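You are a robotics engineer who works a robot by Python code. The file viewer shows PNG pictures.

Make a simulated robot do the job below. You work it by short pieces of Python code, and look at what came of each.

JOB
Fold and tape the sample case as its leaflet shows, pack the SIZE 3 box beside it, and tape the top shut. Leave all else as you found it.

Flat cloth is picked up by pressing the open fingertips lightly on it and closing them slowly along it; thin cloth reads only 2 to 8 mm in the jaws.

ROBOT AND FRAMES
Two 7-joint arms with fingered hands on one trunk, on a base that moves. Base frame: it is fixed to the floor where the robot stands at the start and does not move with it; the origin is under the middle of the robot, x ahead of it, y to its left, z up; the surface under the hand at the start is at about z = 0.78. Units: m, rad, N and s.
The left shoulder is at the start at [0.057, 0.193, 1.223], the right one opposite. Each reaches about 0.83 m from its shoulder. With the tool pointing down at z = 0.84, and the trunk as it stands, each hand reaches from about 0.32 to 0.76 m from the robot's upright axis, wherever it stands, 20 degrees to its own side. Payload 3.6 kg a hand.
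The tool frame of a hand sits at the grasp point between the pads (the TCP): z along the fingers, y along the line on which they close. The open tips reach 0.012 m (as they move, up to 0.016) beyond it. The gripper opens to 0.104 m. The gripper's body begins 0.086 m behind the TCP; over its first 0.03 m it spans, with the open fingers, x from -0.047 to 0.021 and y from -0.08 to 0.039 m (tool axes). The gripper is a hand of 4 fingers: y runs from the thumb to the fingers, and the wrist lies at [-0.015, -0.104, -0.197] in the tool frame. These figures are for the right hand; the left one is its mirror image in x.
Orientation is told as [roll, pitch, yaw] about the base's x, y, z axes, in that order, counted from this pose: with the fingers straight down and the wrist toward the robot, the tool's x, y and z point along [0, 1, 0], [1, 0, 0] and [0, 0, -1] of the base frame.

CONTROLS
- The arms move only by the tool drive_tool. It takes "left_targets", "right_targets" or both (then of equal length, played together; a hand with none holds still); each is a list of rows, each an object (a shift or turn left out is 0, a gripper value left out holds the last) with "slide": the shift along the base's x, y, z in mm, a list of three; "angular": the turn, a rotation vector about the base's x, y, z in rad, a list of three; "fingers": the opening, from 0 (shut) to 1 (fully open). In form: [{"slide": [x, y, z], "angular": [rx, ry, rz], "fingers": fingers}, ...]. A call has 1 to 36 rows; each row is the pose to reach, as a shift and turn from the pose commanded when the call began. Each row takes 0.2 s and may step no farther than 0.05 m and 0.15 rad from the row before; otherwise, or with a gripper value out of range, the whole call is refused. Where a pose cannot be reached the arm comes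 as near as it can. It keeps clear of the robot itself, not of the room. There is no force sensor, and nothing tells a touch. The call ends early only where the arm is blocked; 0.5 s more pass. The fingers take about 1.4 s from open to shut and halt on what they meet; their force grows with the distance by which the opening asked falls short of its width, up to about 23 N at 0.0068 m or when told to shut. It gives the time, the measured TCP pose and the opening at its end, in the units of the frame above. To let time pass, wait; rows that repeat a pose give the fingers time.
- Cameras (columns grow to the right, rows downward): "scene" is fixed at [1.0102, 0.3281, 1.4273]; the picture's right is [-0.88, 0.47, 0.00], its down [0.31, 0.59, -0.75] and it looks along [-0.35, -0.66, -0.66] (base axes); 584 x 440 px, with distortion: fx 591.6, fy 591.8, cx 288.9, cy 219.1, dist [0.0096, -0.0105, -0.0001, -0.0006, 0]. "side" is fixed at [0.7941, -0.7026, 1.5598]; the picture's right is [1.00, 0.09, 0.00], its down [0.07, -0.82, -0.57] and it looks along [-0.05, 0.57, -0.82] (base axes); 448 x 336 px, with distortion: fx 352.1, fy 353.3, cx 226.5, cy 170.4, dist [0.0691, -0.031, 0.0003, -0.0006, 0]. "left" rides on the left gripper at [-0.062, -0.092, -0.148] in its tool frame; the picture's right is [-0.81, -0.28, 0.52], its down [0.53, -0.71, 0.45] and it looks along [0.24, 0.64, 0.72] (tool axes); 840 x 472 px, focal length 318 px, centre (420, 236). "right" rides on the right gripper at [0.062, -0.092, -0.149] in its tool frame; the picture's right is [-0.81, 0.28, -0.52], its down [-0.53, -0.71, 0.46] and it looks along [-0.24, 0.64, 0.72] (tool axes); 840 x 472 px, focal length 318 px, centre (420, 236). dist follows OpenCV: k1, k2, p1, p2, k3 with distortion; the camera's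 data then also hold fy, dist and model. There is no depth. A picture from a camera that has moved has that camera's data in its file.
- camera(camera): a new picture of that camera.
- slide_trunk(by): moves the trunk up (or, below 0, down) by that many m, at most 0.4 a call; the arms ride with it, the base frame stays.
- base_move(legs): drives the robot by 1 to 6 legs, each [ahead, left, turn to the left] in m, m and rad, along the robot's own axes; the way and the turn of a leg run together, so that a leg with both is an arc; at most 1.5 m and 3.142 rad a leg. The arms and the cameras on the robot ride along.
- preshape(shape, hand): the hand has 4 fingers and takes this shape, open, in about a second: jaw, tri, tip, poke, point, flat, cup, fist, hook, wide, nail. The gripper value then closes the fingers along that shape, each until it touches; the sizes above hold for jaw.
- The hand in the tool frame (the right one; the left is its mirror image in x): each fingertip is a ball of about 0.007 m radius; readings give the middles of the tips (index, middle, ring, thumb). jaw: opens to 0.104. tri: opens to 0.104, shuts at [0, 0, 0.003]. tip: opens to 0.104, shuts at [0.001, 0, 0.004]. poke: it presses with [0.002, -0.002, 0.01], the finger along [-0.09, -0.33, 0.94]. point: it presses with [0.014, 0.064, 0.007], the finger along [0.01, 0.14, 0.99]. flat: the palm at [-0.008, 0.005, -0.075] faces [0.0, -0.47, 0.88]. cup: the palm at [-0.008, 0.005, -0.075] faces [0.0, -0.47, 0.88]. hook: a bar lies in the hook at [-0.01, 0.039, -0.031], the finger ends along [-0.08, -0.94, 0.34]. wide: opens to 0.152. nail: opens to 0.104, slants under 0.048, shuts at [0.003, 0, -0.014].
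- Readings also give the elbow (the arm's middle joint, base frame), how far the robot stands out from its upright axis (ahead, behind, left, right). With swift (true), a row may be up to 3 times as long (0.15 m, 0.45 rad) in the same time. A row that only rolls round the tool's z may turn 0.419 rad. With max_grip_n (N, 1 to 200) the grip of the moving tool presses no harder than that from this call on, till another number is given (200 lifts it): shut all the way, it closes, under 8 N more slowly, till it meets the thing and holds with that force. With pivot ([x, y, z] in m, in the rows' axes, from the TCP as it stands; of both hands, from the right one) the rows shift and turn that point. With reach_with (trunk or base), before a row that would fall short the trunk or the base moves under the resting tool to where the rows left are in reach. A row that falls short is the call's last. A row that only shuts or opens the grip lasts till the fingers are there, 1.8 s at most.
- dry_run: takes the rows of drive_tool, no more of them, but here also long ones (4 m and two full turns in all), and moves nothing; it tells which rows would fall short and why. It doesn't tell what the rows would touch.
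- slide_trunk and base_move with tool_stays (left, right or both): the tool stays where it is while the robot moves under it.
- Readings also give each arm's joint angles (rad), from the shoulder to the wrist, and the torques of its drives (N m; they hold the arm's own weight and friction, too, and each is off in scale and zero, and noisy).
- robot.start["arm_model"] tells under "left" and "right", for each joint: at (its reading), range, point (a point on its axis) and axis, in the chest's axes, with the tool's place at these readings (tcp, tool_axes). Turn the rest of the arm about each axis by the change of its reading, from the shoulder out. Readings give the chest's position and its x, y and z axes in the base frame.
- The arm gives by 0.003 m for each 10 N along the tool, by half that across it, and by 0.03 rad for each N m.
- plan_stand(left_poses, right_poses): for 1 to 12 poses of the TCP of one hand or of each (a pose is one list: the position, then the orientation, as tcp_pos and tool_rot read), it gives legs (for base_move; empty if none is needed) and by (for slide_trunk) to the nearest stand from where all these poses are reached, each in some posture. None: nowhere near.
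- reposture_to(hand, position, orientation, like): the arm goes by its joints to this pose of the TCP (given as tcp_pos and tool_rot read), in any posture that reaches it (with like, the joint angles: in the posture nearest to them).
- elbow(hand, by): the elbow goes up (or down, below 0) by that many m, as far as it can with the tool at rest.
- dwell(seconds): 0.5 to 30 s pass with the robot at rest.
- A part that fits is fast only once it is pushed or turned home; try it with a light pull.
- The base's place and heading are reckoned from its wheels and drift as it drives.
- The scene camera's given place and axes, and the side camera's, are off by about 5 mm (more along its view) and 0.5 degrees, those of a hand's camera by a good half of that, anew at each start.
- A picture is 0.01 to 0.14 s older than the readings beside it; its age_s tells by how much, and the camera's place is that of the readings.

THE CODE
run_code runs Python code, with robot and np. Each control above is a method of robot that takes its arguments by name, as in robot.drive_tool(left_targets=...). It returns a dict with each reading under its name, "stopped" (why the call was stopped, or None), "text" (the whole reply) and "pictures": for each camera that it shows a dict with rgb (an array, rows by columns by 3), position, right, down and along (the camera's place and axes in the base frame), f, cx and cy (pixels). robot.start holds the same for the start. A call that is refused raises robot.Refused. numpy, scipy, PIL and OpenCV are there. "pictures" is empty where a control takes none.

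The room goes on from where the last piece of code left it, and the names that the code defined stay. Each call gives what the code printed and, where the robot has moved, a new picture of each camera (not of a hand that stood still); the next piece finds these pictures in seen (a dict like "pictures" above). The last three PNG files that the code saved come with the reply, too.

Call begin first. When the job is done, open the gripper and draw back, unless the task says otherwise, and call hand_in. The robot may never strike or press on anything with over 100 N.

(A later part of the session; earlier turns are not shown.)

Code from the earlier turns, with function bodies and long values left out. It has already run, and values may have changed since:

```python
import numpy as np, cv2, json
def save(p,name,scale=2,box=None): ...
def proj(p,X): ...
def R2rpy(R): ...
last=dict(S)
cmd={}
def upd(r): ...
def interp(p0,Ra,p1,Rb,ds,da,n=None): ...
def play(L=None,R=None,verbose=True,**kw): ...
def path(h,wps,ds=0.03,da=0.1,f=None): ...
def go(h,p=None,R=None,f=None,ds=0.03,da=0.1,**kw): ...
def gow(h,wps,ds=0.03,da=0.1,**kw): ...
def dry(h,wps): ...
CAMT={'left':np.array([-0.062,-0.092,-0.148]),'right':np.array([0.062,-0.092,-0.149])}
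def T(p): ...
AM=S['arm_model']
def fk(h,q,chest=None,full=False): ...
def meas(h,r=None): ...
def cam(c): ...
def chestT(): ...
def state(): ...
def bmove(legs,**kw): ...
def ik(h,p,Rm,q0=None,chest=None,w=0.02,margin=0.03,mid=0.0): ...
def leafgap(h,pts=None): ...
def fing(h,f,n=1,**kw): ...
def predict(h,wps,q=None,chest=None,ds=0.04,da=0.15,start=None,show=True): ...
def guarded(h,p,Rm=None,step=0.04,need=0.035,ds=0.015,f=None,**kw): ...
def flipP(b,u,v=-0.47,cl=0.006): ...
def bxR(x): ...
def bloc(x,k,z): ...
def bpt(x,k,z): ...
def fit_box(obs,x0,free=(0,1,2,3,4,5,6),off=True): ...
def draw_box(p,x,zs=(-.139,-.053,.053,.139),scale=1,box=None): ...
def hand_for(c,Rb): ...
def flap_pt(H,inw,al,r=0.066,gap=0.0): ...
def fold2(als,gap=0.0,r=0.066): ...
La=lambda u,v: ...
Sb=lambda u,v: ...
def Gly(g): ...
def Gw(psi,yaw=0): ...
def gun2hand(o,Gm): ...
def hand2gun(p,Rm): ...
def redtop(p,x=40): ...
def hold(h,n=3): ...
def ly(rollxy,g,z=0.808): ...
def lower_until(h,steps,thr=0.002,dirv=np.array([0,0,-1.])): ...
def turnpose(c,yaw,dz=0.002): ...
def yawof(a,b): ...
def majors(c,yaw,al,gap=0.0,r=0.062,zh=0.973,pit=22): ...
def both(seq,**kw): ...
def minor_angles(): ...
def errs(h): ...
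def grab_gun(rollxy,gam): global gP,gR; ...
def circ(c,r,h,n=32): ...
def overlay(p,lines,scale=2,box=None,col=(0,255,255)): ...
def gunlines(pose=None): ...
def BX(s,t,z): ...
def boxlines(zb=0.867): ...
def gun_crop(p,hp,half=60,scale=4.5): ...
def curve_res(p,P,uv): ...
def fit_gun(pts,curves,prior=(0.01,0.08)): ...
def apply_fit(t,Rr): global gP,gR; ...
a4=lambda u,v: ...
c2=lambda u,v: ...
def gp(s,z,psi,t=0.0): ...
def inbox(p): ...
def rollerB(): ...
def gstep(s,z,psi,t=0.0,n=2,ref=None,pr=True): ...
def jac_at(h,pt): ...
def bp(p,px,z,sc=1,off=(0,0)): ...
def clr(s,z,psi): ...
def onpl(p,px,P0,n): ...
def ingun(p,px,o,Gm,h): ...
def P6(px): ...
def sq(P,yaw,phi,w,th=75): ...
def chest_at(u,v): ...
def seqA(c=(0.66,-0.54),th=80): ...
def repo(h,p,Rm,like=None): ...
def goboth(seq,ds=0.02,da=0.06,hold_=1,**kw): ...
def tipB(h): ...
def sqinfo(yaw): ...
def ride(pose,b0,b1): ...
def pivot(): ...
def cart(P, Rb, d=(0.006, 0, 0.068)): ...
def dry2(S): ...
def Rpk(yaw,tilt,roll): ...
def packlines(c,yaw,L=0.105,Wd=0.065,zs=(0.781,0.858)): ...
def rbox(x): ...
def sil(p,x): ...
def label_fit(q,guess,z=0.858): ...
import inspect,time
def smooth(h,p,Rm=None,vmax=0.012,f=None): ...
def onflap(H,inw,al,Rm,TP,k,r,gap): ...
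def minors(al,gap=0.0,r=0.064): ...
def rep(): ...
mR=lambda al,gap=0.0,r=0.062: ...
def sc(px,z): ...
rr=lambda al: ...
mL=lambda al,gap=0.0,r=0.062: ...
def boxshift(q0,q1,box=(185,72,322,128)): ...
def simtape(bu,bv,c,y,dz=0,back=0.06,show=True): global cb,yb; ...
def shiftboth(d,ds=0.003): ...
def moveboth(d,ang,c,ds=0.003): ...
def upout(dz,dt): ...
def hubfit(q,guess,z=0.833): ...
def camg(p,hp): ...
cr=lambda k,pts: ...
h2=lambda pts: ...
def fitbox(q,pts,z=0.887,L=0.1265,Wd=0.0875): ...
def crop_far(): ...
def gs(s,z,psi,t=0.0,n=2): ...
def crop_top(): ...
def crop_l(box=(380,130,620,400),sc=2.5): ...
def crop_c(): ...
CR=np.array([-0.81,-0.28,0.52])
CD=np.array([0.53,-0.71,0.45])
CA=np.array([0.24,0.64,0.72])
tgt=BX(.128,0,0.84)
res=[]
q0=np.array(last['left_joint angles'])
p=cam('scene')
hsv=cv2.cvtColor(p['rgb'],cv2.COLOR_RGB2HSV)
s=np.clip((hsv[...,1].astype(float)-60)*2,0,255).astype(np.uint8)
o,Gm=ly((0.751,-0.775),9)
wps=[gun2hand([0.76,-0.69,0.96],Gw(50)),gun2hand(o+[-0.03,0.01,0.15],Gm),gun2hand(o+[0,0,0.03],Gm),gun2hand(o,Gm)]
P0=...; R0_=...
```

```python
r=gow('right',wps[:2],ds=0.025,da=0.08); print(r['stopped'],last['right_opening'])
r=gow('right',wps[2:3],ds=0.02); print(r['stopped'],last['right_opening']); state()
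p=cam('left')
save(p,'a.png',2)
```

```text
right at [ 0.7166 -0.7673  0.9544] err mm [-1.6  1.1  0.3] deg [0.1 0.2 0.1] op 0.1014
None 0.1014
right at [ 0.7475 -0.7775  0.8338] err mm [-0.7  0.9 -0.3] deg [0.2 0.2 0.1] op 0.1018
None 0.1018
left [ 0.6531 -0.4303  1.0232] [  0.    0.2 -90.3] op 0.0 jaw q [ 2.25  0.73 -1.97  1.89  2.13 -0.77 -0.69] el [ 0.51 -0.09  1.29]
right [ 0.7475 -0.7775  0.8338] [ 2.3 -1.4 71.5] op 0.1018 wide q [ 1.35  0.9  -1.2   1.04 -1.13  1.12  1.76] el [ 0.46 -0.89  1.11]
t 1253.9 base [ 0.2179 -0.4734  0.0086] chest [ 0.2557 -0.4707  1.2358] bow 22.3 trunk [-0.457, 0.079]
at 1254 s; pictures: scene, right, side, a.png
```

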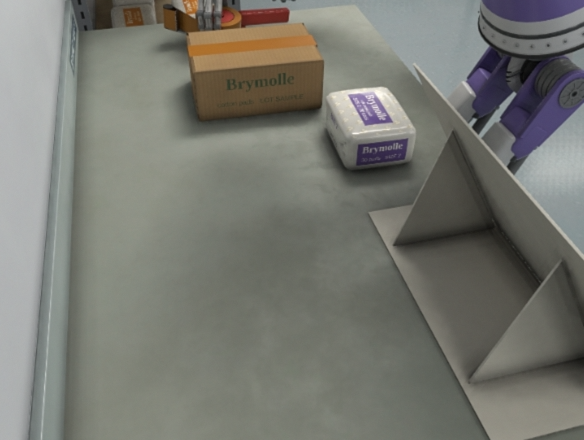

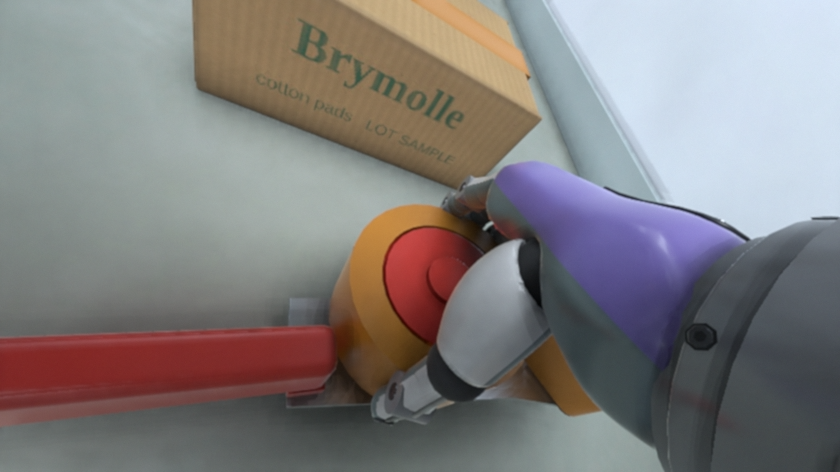

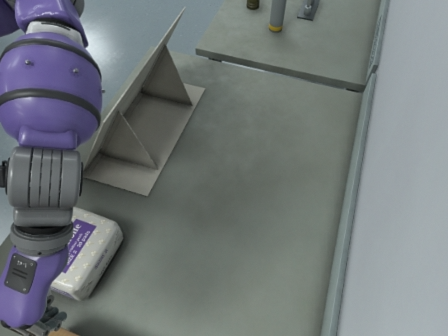

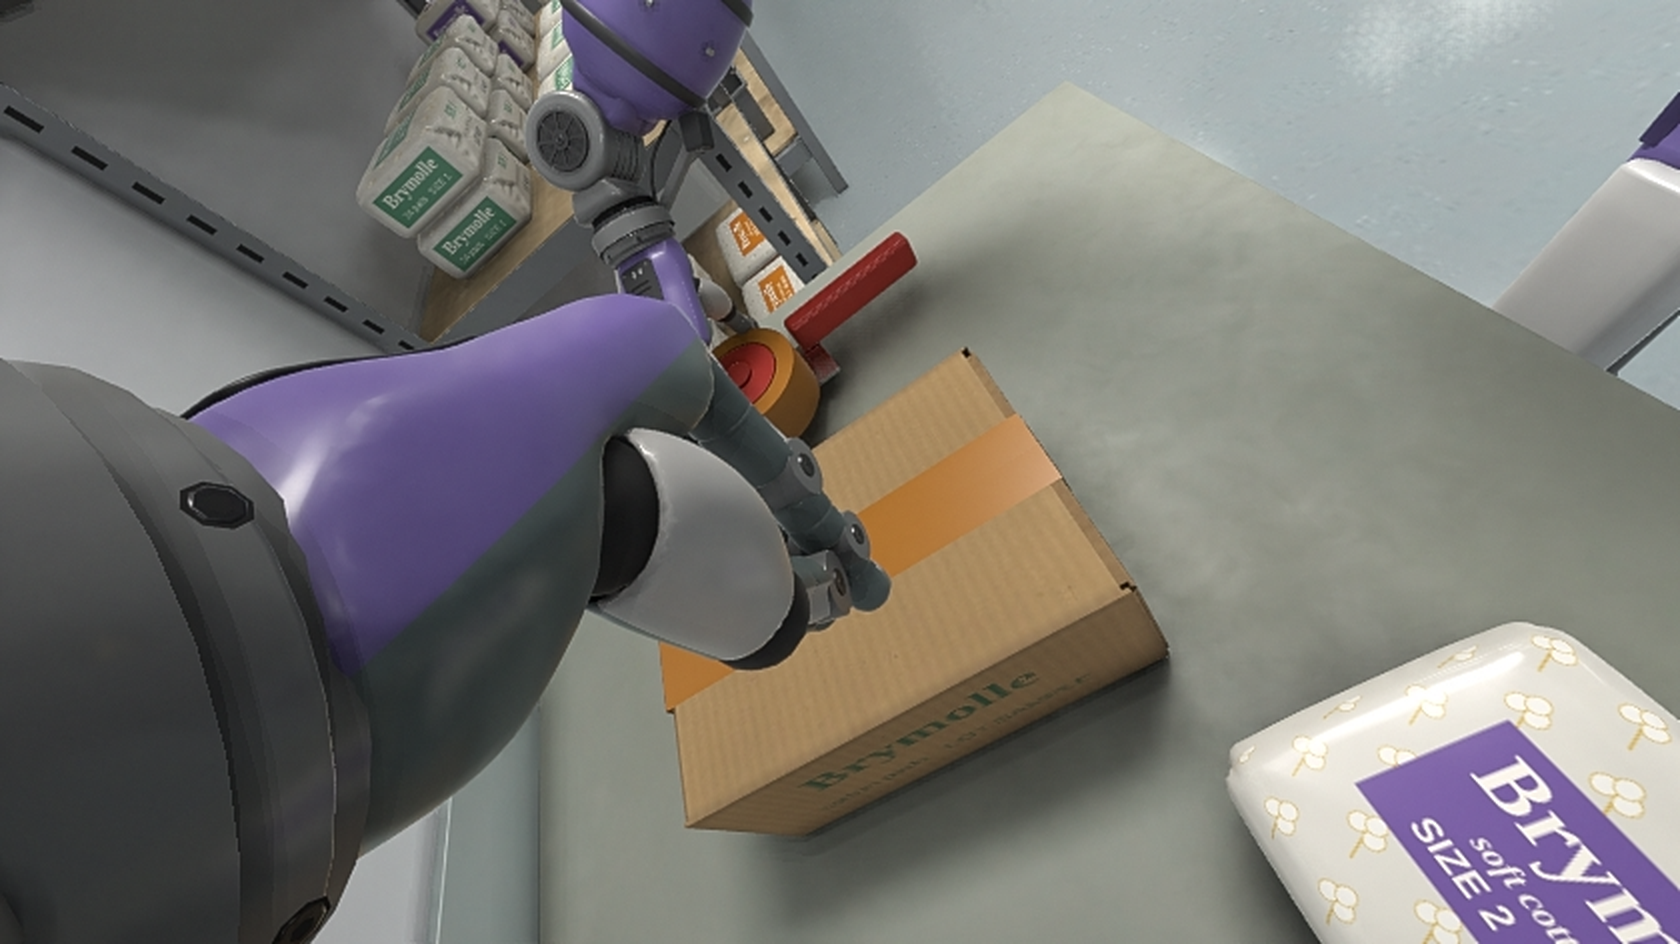

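```python
lower_until('right',[0.008,0.012,0.016,0.019,0.022,0.025,0.028,0.031])
p=cam('scene'); s0=robot.start['pictures']['scene']['rgb']
im=np.vstack([s0[0:130,120:440],p['rgb'][0:130,120:440]])
save(im,'a.png',5)
```

```text
0.008 -0.0003 [ 1.   0.9 -0.8]
   0.012 -0.0001 [ 1.4  0.6 -0.9]
   0.016 -0.001 [ 2.1  0.7 -2. ]
   0.019 0.0012 [ 1.8  0.7 -3.4]
   0.022 0.0015 [ 1.8  0.6 -4.2]
   0.025 0.0032 [ 2.1  1.7 -9.5]
at 1258 s; pictures: scene, right, side, a.png
```

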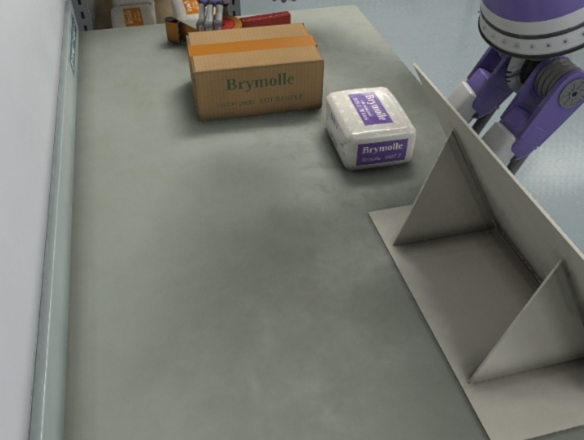

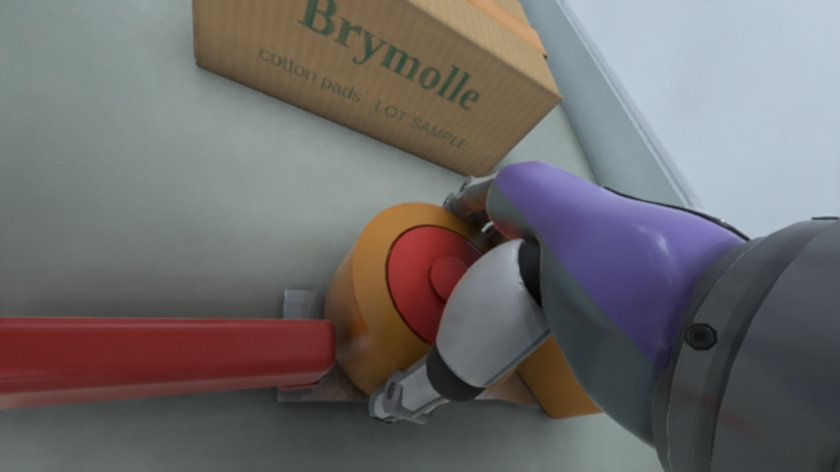

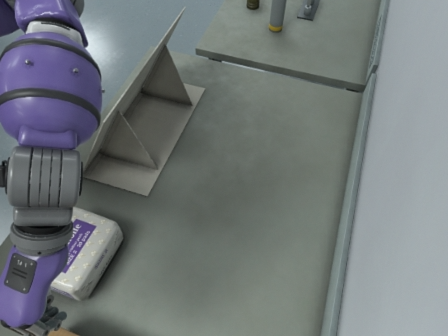

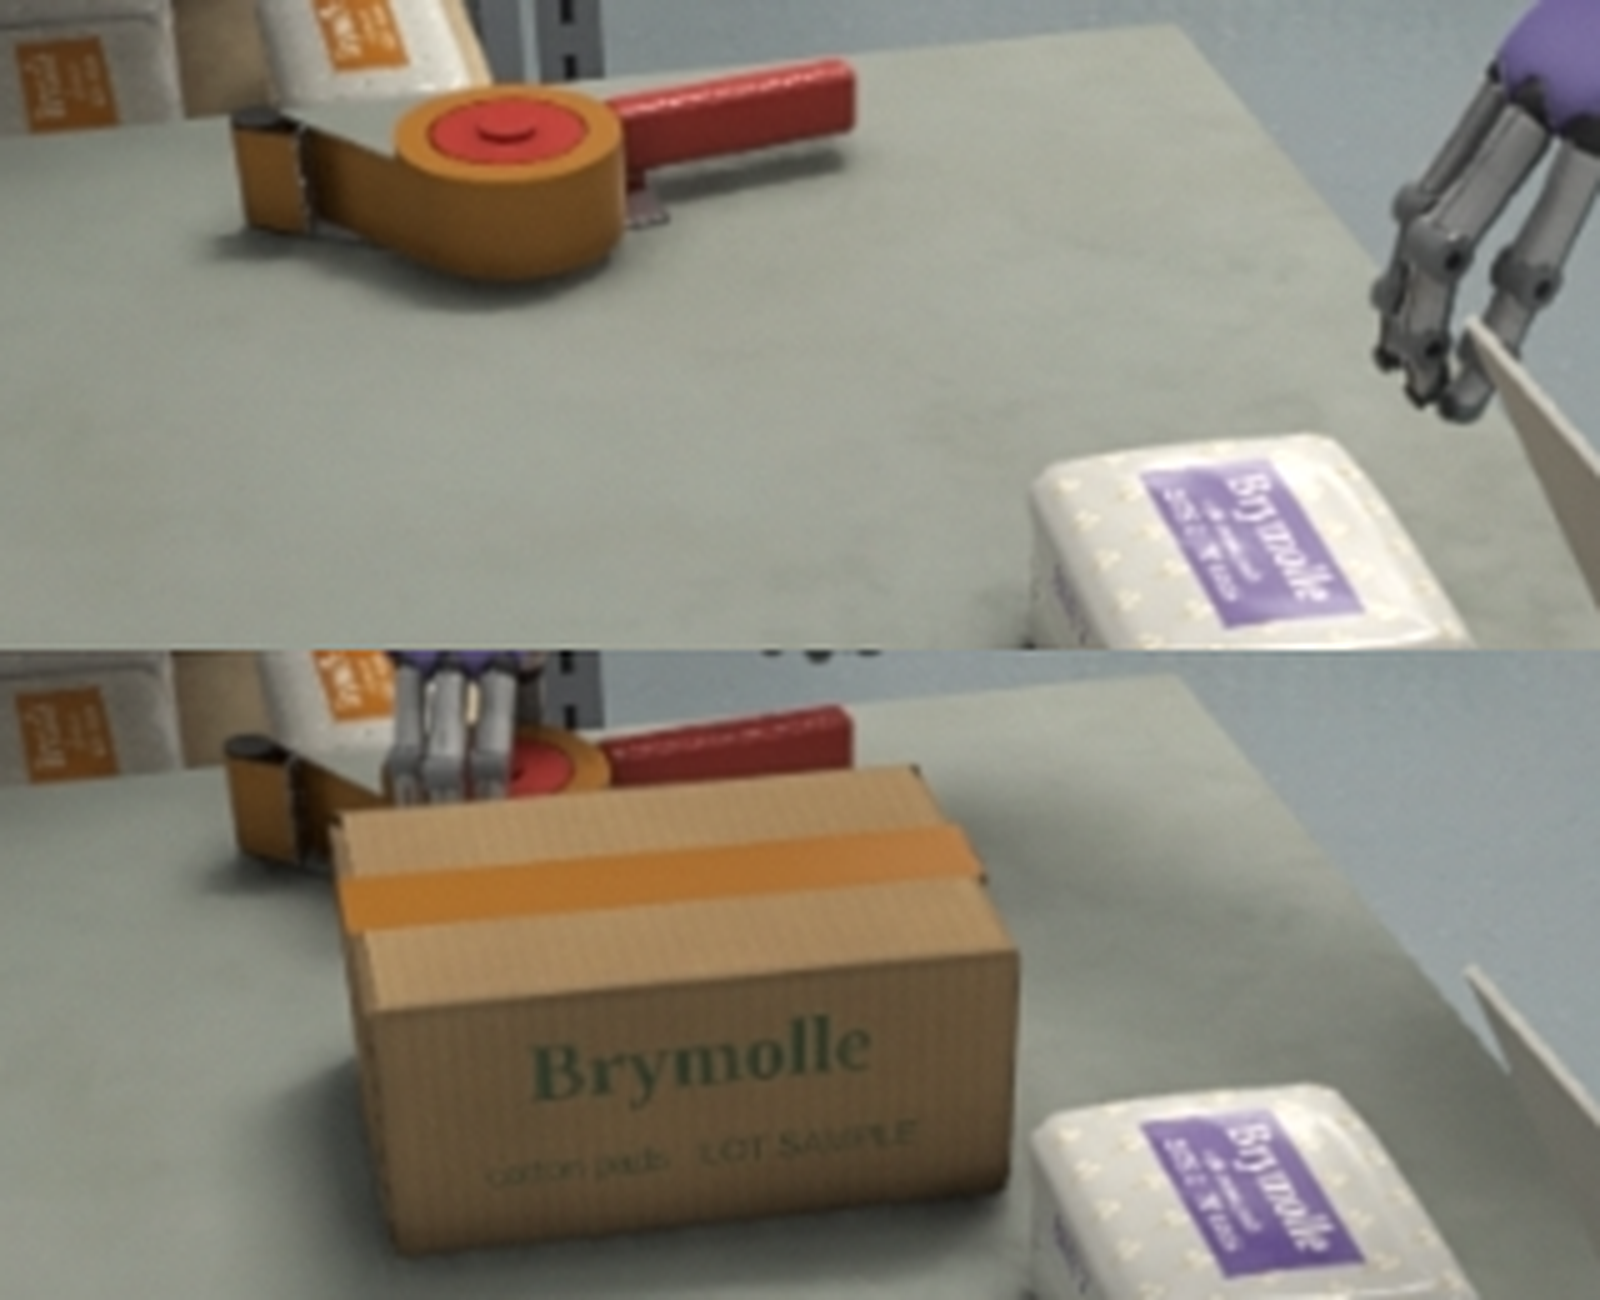

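```python
P,Rm=cmd['right']
play(R=[(P+[0,0,0.001],Rm)],verbose=False)
fing('right',0.8); fing('right',0.95); fing('right',0.95); print(last['right_opening'])
go('right',P+[0,0,0.04],Rm,ds=0.01); go('right',P+[-0.01,0.0,0.17],Rm,ds=0.03)
p=cam('scene'); im=np.vstack([s0[0:130,120:440],p['rgb'][0:130,120:440]]); save(im,'a.png',4)
q=cam('right'); print(hubfit(q,[0.751,-0.775])); state()
```

```text
0.145
right at [ 0.747  -0.7779  0.8494] err mm [-1.2  0.5  0.3] deg [0.  0.3 0.1] op 0.145
right at [ 0.7366 -0.7789  0.9807] err mm [-1.6 -0.5  1.6] deg [-0.   0.2  0.1] op 0.145
(array([ 0.7572, -0.776 ]), 0.0364)
left [ 0.6529 -0.4302  1.0231] [  0.    0.2 -90.3] op 0.0 jaw q [ 2.26  0.73 -1.97  1.89  2.13 -0.77 -0.69] el [ 0.51 -0.09  1.29]
right [ 0.7366 -0.7789  0.9807] [ 2.3 -1.3 71.5] op 0.145 wide q [ 1.6   1.09 -1.2   1.35 -1.14  1.27  2.05] el [ 0.44 -0.93  1.18]
t 1263.3 base [ 0.2179 -0.4734  0.0086] chest [ 0.2556 -0.472   1.2358] bow 22.4 trunk [-0.457, 0.079]
at 1263 s; pictures: scene, right, side, a.png
```

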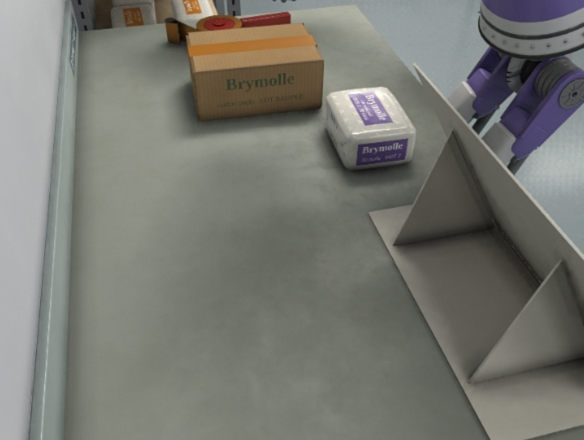

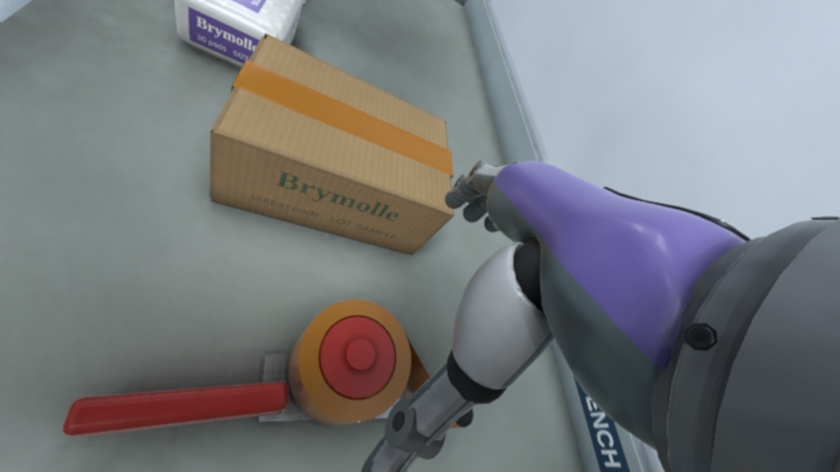

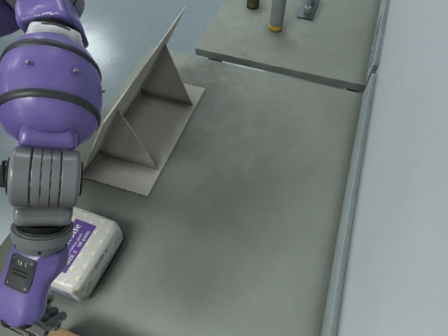

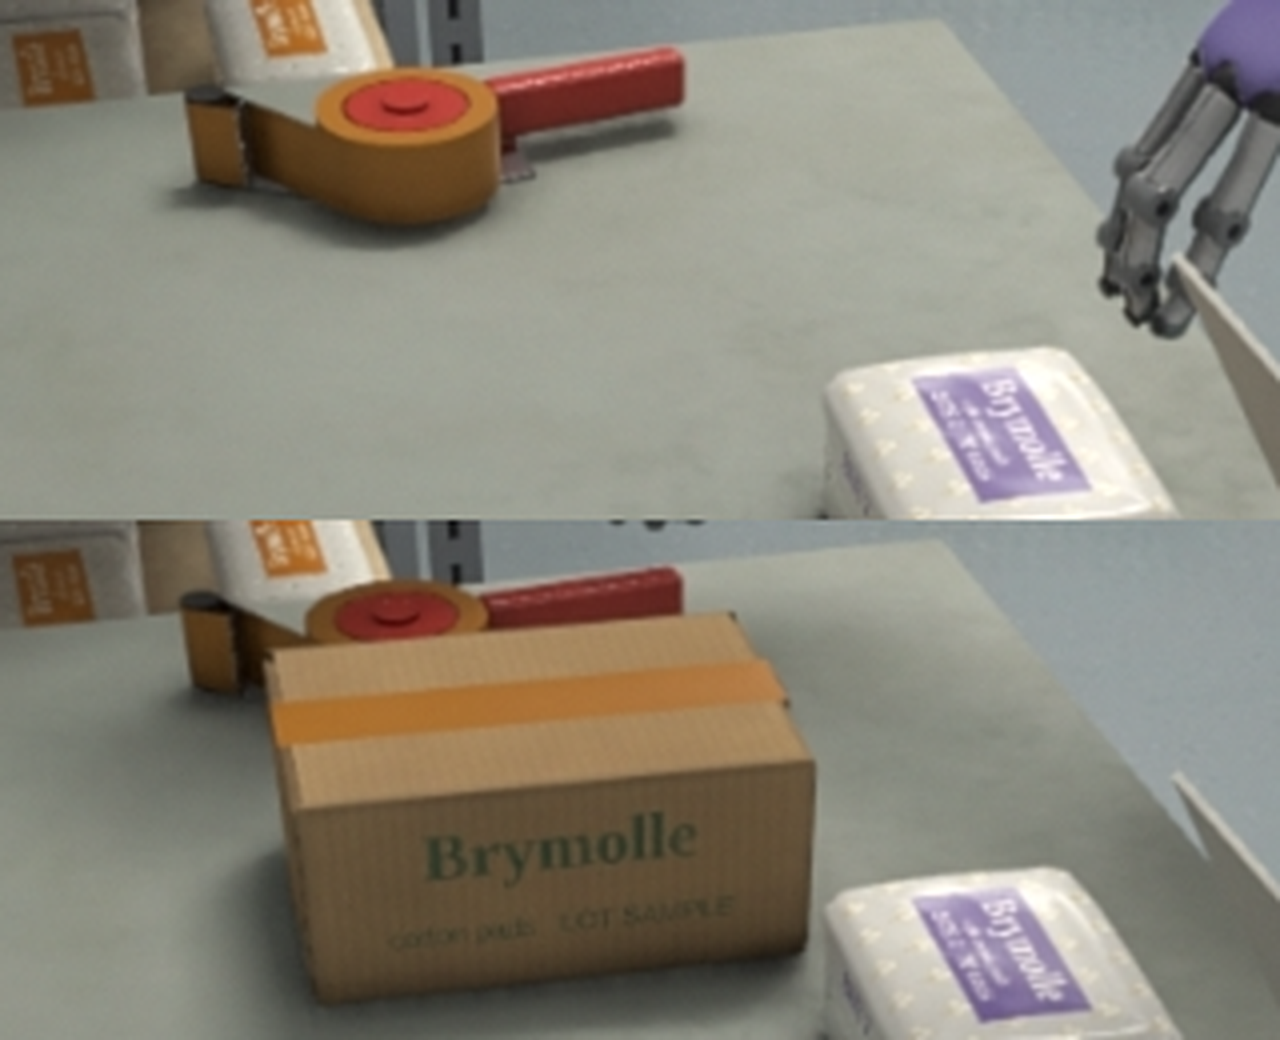

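```python
from scipy.optimize import minimize
CAX={'left':np.array([[-0.81,-0.28,0.52],[0.53,-0.71,0.45],[0.24,0.64,0.72]]),'right':np.array([[-0.81,0.28,-0.52],[-0.53,-0.71,0.46],[-0.24,0.64,0.72]])}
ch=chestT(); tgt=BX(.128,0,0.84)
def view(h,q):
    P,Rm,pts,_=fk(h,q,ch,True); C=P+Rm@CAMT[h]; d=CAX[h]@(Rm.T@(tgt-C)); return P,Rm,pts,C,d
for h in('left','right'):
    q0=np.array(last[h+'_joint angles']); rg=np.array(AM[h]['range']); sg=1 if h=='left' else -1
    def cost(q):
        P,Rm,pts,C,d=view(h,q); z=max(d[2],0.02); x=sg*318*d[0]/z; y=318*d[1]/z
        n=(C-tgt)/np.linalg.norm(C-tgt)
        c=-n[0]*3+0.01*((q-q0)**2).sum()+ (max(0,70-x)/100)**2+(max(0,x-330)/100)**2+(max(0,abs(y)-170)/100)**2+100*max(0,0.08-d[2])**2
        for X,m in((P,0.97),(C,1.0),(pts[5],1.03),(pts[3],1.15)): c+=400*max(0,m-X[2])**2+400*max(0,X[0]-0.98)**2
        c+=400*max(0,-0.92-P[1])**2+400*max(0,-0.92-C[1])**2
        return c
    out=[]; rng=np.random.default_rng(0)
    for k in range(4):
        s=minimize(cost,np.clip(q0+(rng.normal(0,0.7,7) if k else 0),rg[:,0]+.15,rg[:,1]-.15),bounds=[(a+0.15,b-0.15) if i!=3 else (0.4,2.3) for i,(a,b) in enumerate(rg)],method='L-BFGS-B',options={'maxiter':40})
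        P,Rm,pts,C,d=view(h,s.x); print(h,round(s.fun,2),'q',s.x.round(2),'P',P.round(3),'C',C.round(3),'px',(318*d[:2]/d[2]+[420,236]).round(),'rpy',np.degrees(R2rpy(Rm)).round(),'el',pts[3].round(2)); out.append((s.fun,s.x))
    globals()['best_'+h]=sorted(out,key=lambda a:a[0])
```

```text
left 0.02 q [ 1.92  0.43 -1.96  0.4   2.63 -0.91 -0.51] P [ 0.932 -0.247  0.991] C [ 0.838 -0.219  1.147] px [754. 289.] rpy [-23.  -2. -16.] el [ 0.57 -0.17  1.21]
left -0.81 q [ 1.95  0.07 -1.87  0.4   1.88 -1.36  1.76] P [ 0.893 -0.394  0.968] C [ 0.945 -0.376  1.145] px [487. 407.] rpy [-6. 40. 80.] el [ 0.59 -0.28  1.21]
left -0.8 q [ 1.83  0.05 -1.98  0.4   2.71 -1.45  1.96] P [ 0.816 -0.522  0.969] C [ 0.918 -0.392  1.053] px [484. 158.] rpy [ 64.  61. 155.] el [ 0.58 -0.29  1.18]
left -0.48 q [ 2.19  0.13 -2.42  0.4   2.71 -1.48  1.94] P [ 0.89  -0.373  1.075] C [ 0.949 -0.292  1.231] px [454. 310.] rpy [  9.  53. 111.] el [ 0.58 -0.26  1.28]
right -0.2 q [ 1.96  0.26 -2.13  0.4  -0.71  0.74  2.85] P [ 0.963 -0.649  0.976] C [ 0.861 -0.635  1.131] px [ 87. 410.] rpy [ 9. -1. 15.] el [ 0.58 -0.72  1.21]
right -0.2 q [ 1.66  0.1  -0.11  0.4  -2.71  1.08  2.85] P [ 0.962 -0.646  0.97 ] C [ 0.863 -0.625  1.126] px [ 88. 409.] rpy [ 7.  0. 13.] el [ 0.58 -0.69  1.16]
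right -0.09 q [-1.    2.42  1.16  0.97  2.01 -1.19  1.77] P [ 0.868 -0.744  1.021] C [ 0.896 -0.797  1.197] px [352. 408.] rpy [ 16.  48. -82.] el [ 0.53 -0.85  1.26]
right -0.19 q [ 1.97  0.2  -2.2   0.4  -0.7   0.72  2.84] P [ 0.964 -0.627  0.974] C [ 0.859 -0.609  1.126] px [ 95. 410.] rpy [ 5. -1. 18.] el [ 0.59 -0.7   1.21]
at 1263 s; pictures: none, as the robot has not moved
```

```python
q0=np.array(last['left_joint angles']); q1=np.array([2.0,0.05,-1.87,0.45,1.88,-1.36,1.76])
WP=[]
for s in np.linspace(0,1,11):
    q=q0+(q1-q0)*s; P,Rm,pts,C,d=view('left',q); WP.append((P,Rm))
    print(round(s,1),'P',P.round(3),'C',C.round(3),'wr',pts[5].round(2),'el',pts[3].round(2),leafgap('left',(pts[1],pts[3],pts[5],C,P)),(318*d[:2]/d[2]+[420,236]).round())
```

```text
0.0 P [ 0.653 -0.43   1.024] C [ 0.591 -0.338  1.172] wr [ 0.67 -0.33  1.22] el [ 0.52 -0.09  1.29] [0.182 0.168 0.236 0.225] [359. 344.]
0.1 P [ 0.683 -0.427  1.019] C [ 0.622 -0.36   1.18 ] wr [ 0.7  -0.33  1.22] el [ 0.53 -0.11  1.29] [0.177 0.17  0.251 0.253] [360. 291.]
0.2 P [ 0.711 -0.426  1.015] C [ 0.656 -0.383  1.186] wr [ 0.73 -0.34  1.22] el [ 0.54 -0.13  1.28] [0.172 0.172 0.267 0.285] [377. 249.]
0.3 P [ 0.739 -0.427  1.013] C [ 0.693 -0.404  1.191] wr [ 0.76 -0.34  1.22] el [ 0.55 -0.15  1.28] [0.169 0.173 0.284 0.314] [406. 221.]
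0.4 P [ 0.765 -0.429  1.011] C [ 0.734 -0.423  1.193] wr [ 0.78 -0.35  1.22] el [ 0.56 -0.16  1.27] [0.167 0.173 0.302 0.333] [441. 211.]
0.5 P [ 0.791 -0.432  1.01 ] C [ 0.775 -0.437  1.194] wr [ 0.8  -0.35  1.22] el [ 0.57 -0.18  1.27] [0.166 0.172 0.319 0.349] [477. 219.]
0.6 P [ 0.816 -0.434  1.008] C [ 0.817 -0.445  1.193] wr [ 0.82 -0.36  1.22] el [ 0.58 -0.21  1.26] [0.167 0.173 0.335 0.364] [505. 243.]
0.7 P [ 0.84  -0.435  1.006] C [ 0.857 -0.445  1.19 ] wr [ 0.83 -0.36  1.22] el [ 0.58 -0.23  1.25] [0.17  0.176 0.35  0.377] [519. 277.]
0.8 P [ 0.862 -0.433  1.004] C [ 0.892 -0.439  1.186] wr [ 0.85 -0.36  1.22] el [ 0.58 -0.25  1.25] [0.174 0.18  0.362 0.387] [518. 315.]
0.9 P [ 0.88  -0.428  1.001] C [ 0.921 -0.425  1.181] wr [ 0.86 -0.37  1.21] el [ 0.59 -0.27  1.24] [0.179 0.187 0.371 0.395] [500. 349.]
1.0 P [ 0.894 -0.421  0.997] C [ 0.94  -0.405  1.176] wr [ 0.86 -0.37  1.21] el [ 0.59 -0.29  1.23] [0.186 0.194 0.376 0.401] [472. 374.]
at 1263 s; pictures: none, as the robot has not moved
```

```python
r=dry('left',WP[1:])
r=gow('left',WP[1:],ds=0.03,da=0.14); state()
p=cam('left'); print(p['position']); c=proj(p,tgt)[0]; print(c)
save(p,'a.png',2)
```

```text
every row is in reach
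left at [ 0.894  -0.4199  0.9963] err mm [-0.3  0.8 -1.2] deg [-0.2  0.   0.1] op 0.0
left [ 0.894  -0.4199  0.9963] [-8.3 39.5 74.5] op 0.0 jaw q [ 2.06  0.04 -2.13  0.48  2.14 -1.3   1.74] el [ 0.59 -0.29  1.24]
right [ 0.7364 -0.7765  0.9796] [ 2.4 -1.3 71.5] op 0.1451 wide q [ 1.61  1.09 -1.21  1.35 -1.13  1.27  2.05] el [ 0.44 -0.93  1.18]
t 1269.6 base [ 0.2179 -0.4734  0.0086] chest [ 0.2558 -0.472   1.2338] bow 22.6 trunk [-0.457, 0.079]
[ 0.9382 -0.4035  1.1754]
[473.3954 373.7384]
at 1270 s; pictures: scene, left, side, a.png
```

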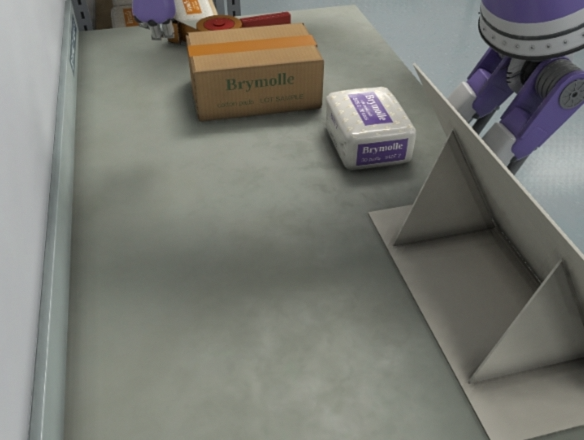

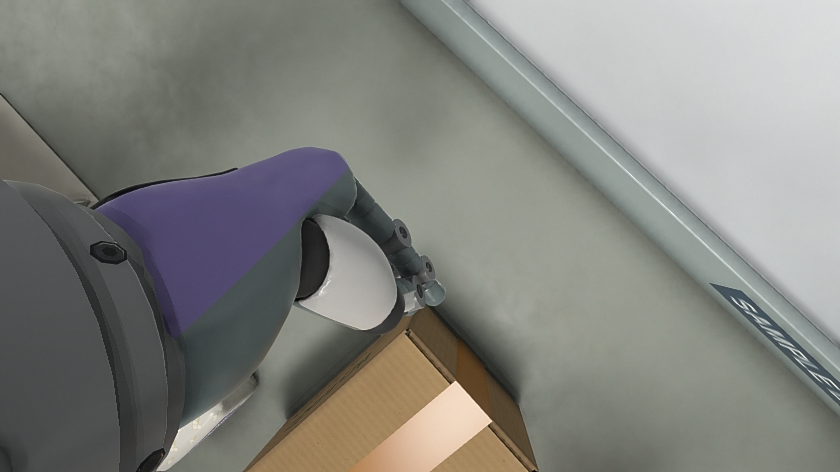

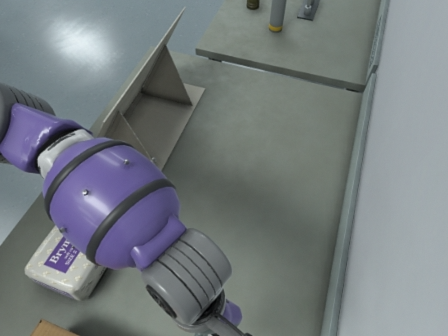

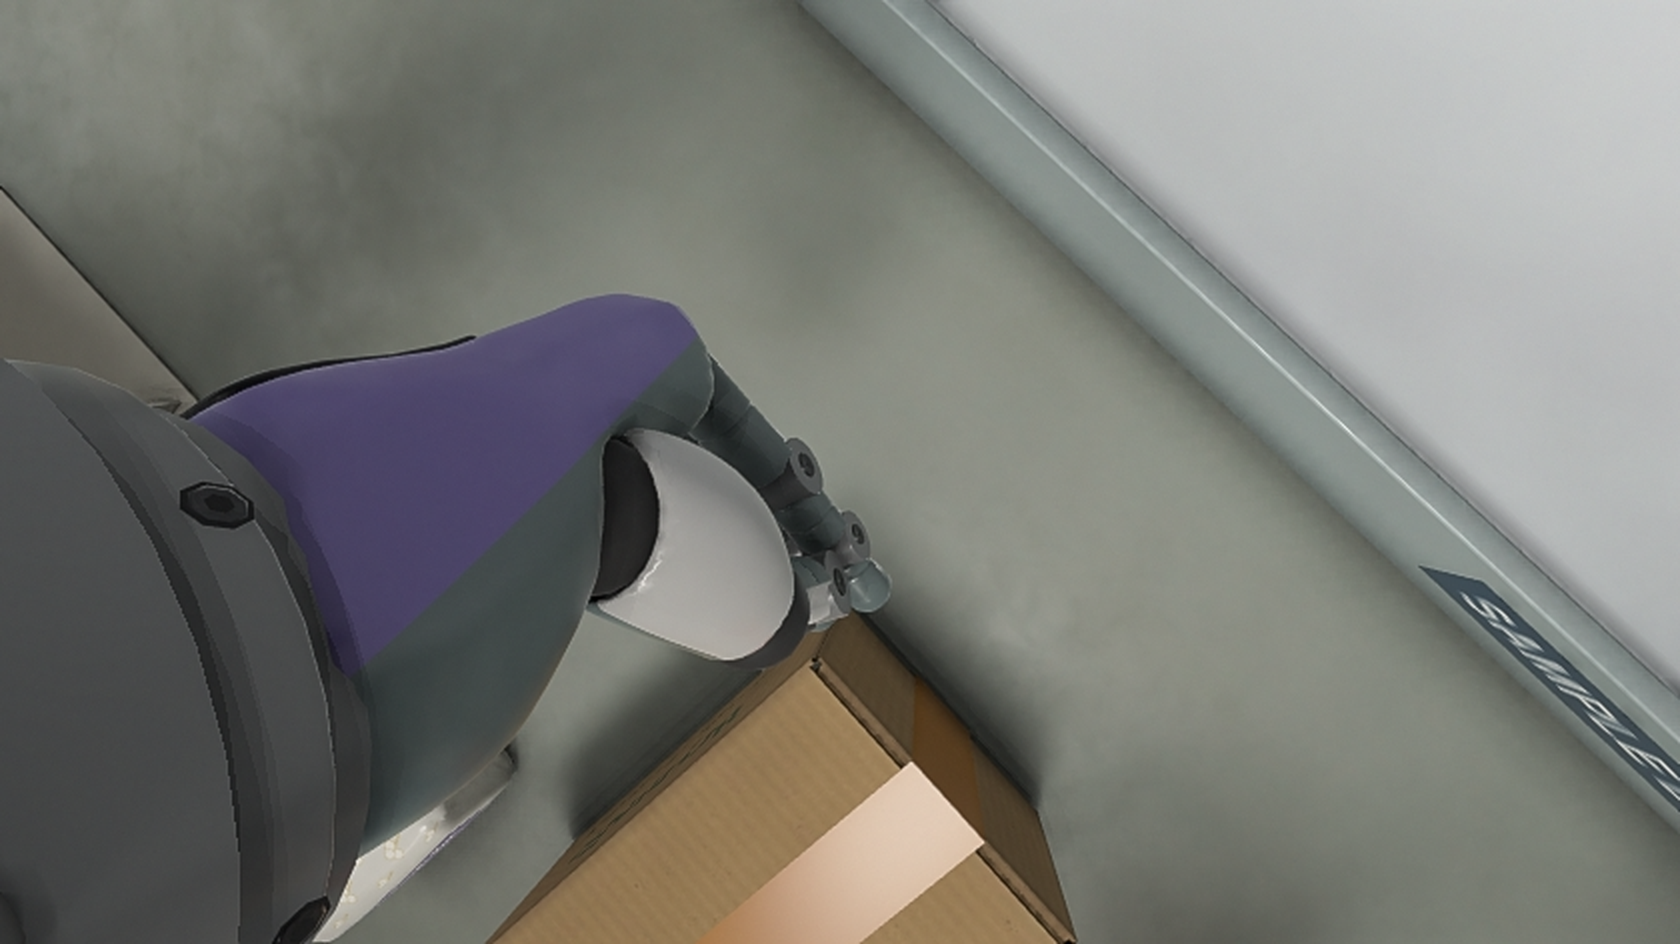

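```python
im=np.clip((p['rgb']/255.)**0.6*255,0,255).astype(np.uint8)
save(im,'a.png',9,(395,295,550,472))
r=gow('left',WP[-2::-1],ds=0.03,da=0.14); state()
```

```text
left at [ 0.6527 -0.4294  1.0233] err mm [-0.3  0.8 -0.5] deg [0. 0. 0.] op 0.0
left [ 0.6527 -0.4294  1.0233] [  0.    0.2 -90.3] op 0.0 jaw q [ 2.03  0.77 -1.68  1.89  1.94 -0.93 -0.59] el [ 0.52 -0.08  1.24]
right [ 0.7364 -0.7764  0.9795] [ 2.4 -1.3 71.5] op 0.1451 wide q [ 1.6   1.09 -1.21  1.35 -1.13  1.26  2.05] el [ 0.44 -0.93  1.18]
t 1276.1 base [ 0.2179 -0.4734  0.0086] chest [ 0.255  -0.473   1.2356] bow 22.3 trunk [-0.457, 0.079]
at 1276 s; pictures: scene, left, side, a.png
```

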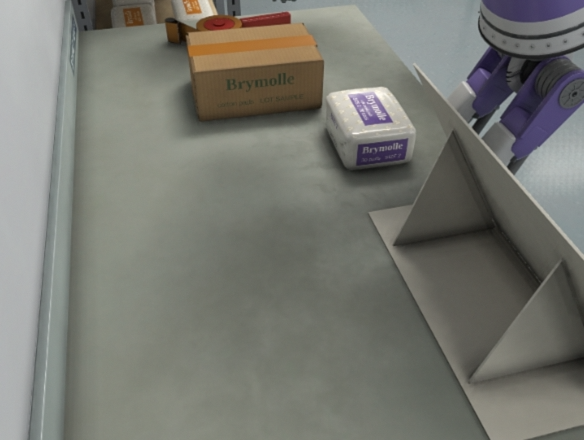

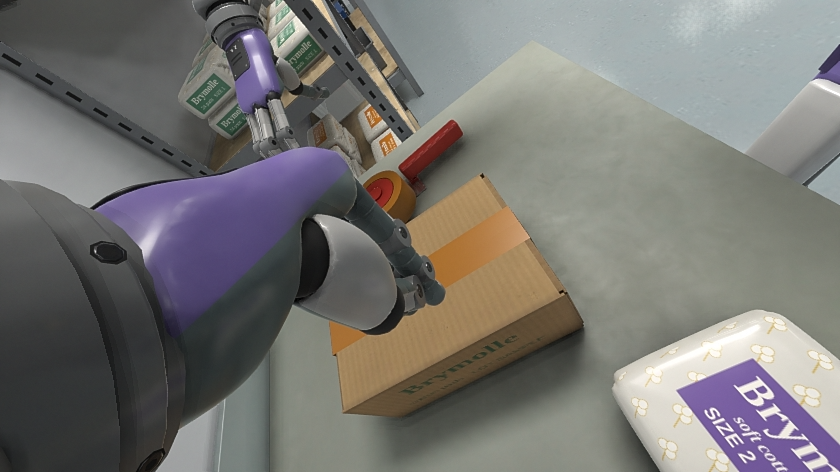

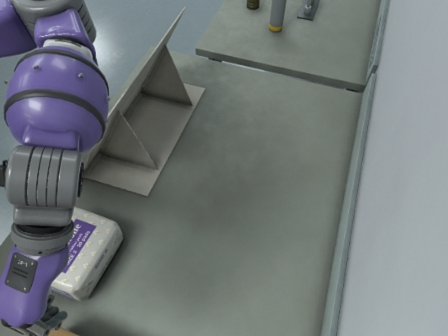

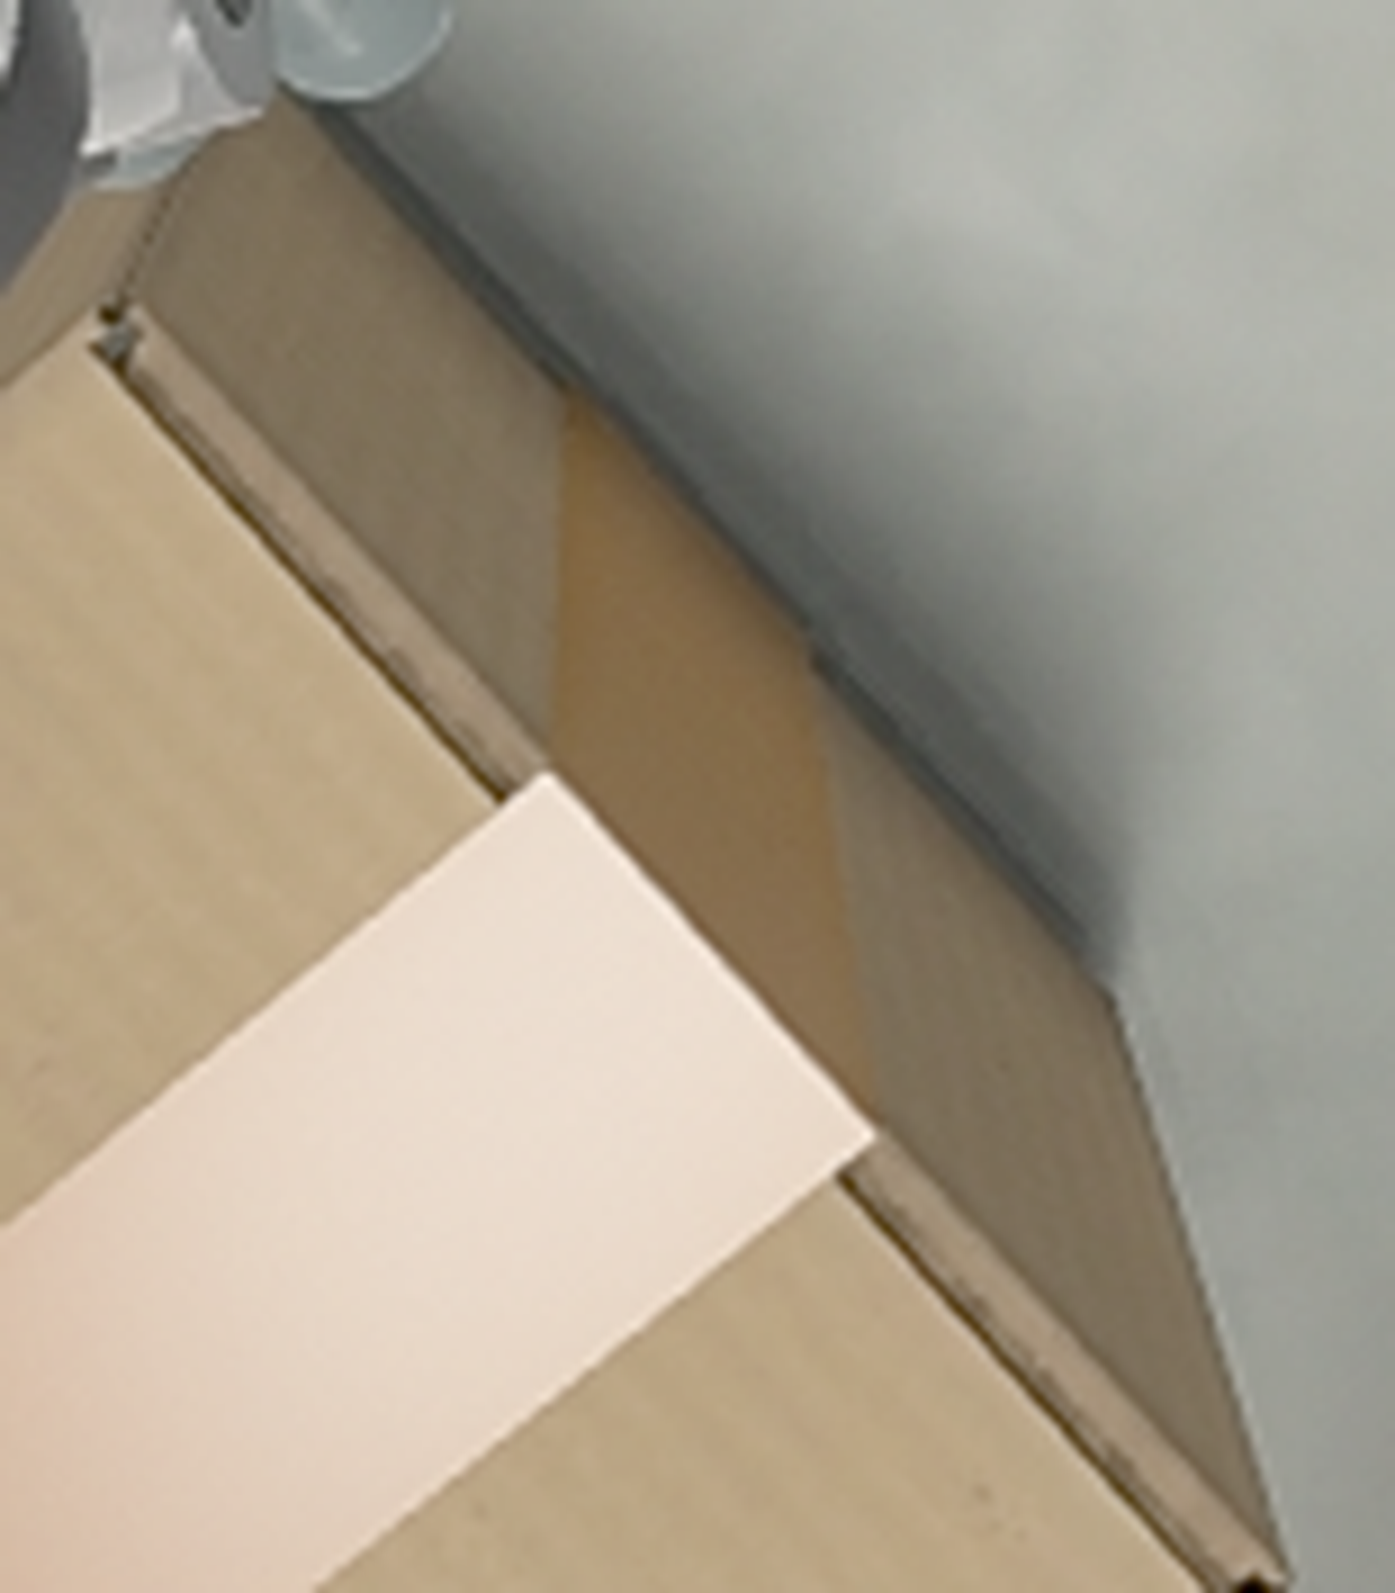

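```python
print('start base in table frame',T(np.zeros(3)))
fing('left',1.0); 
bmove([[-0.17,0,0]]); state()
upd(robot.dwell(seconds=5))
p=cam('scene'); q=cam('side')
save(np.hstack([s0,p['rgb']]),'a.png',1.6)
save(np.hstack([robot.start['pictures']['side']['rgb'],q['rgb']]),'b.png',2)
print(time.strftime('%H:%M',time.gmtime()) if 'time' in globals() else '')
```

```text
start base in table frame [0. 0. 0.]
left [ 0.4853 -0.4309  1.023 ] [ -0.1   0.2 -90.3] op 0.0973 jaw q [ 2.03  0.77 -1.68  1.89  1.94 -0.94 -0.59] el [ 0.35 -0.08  1.24]
right [ 0.5705 -0.7804  0.9794] [ 2.3 -1.3 71.5] op 0.1451 wide q [ 1.6   1.09 -1.21  1.35 -1.13  1.26  2.05] el [ 0.27 -0.93  1.18]
t 1283.1 base [ 0.0531 -0.4732  0.0036] chest [ 0.0868 -0.4736  1.2354] bow 22.3 trunk [-0.457, 0.079]
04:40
at 1289 s; pictures: scene, right, left, side, a.png, b.png
```

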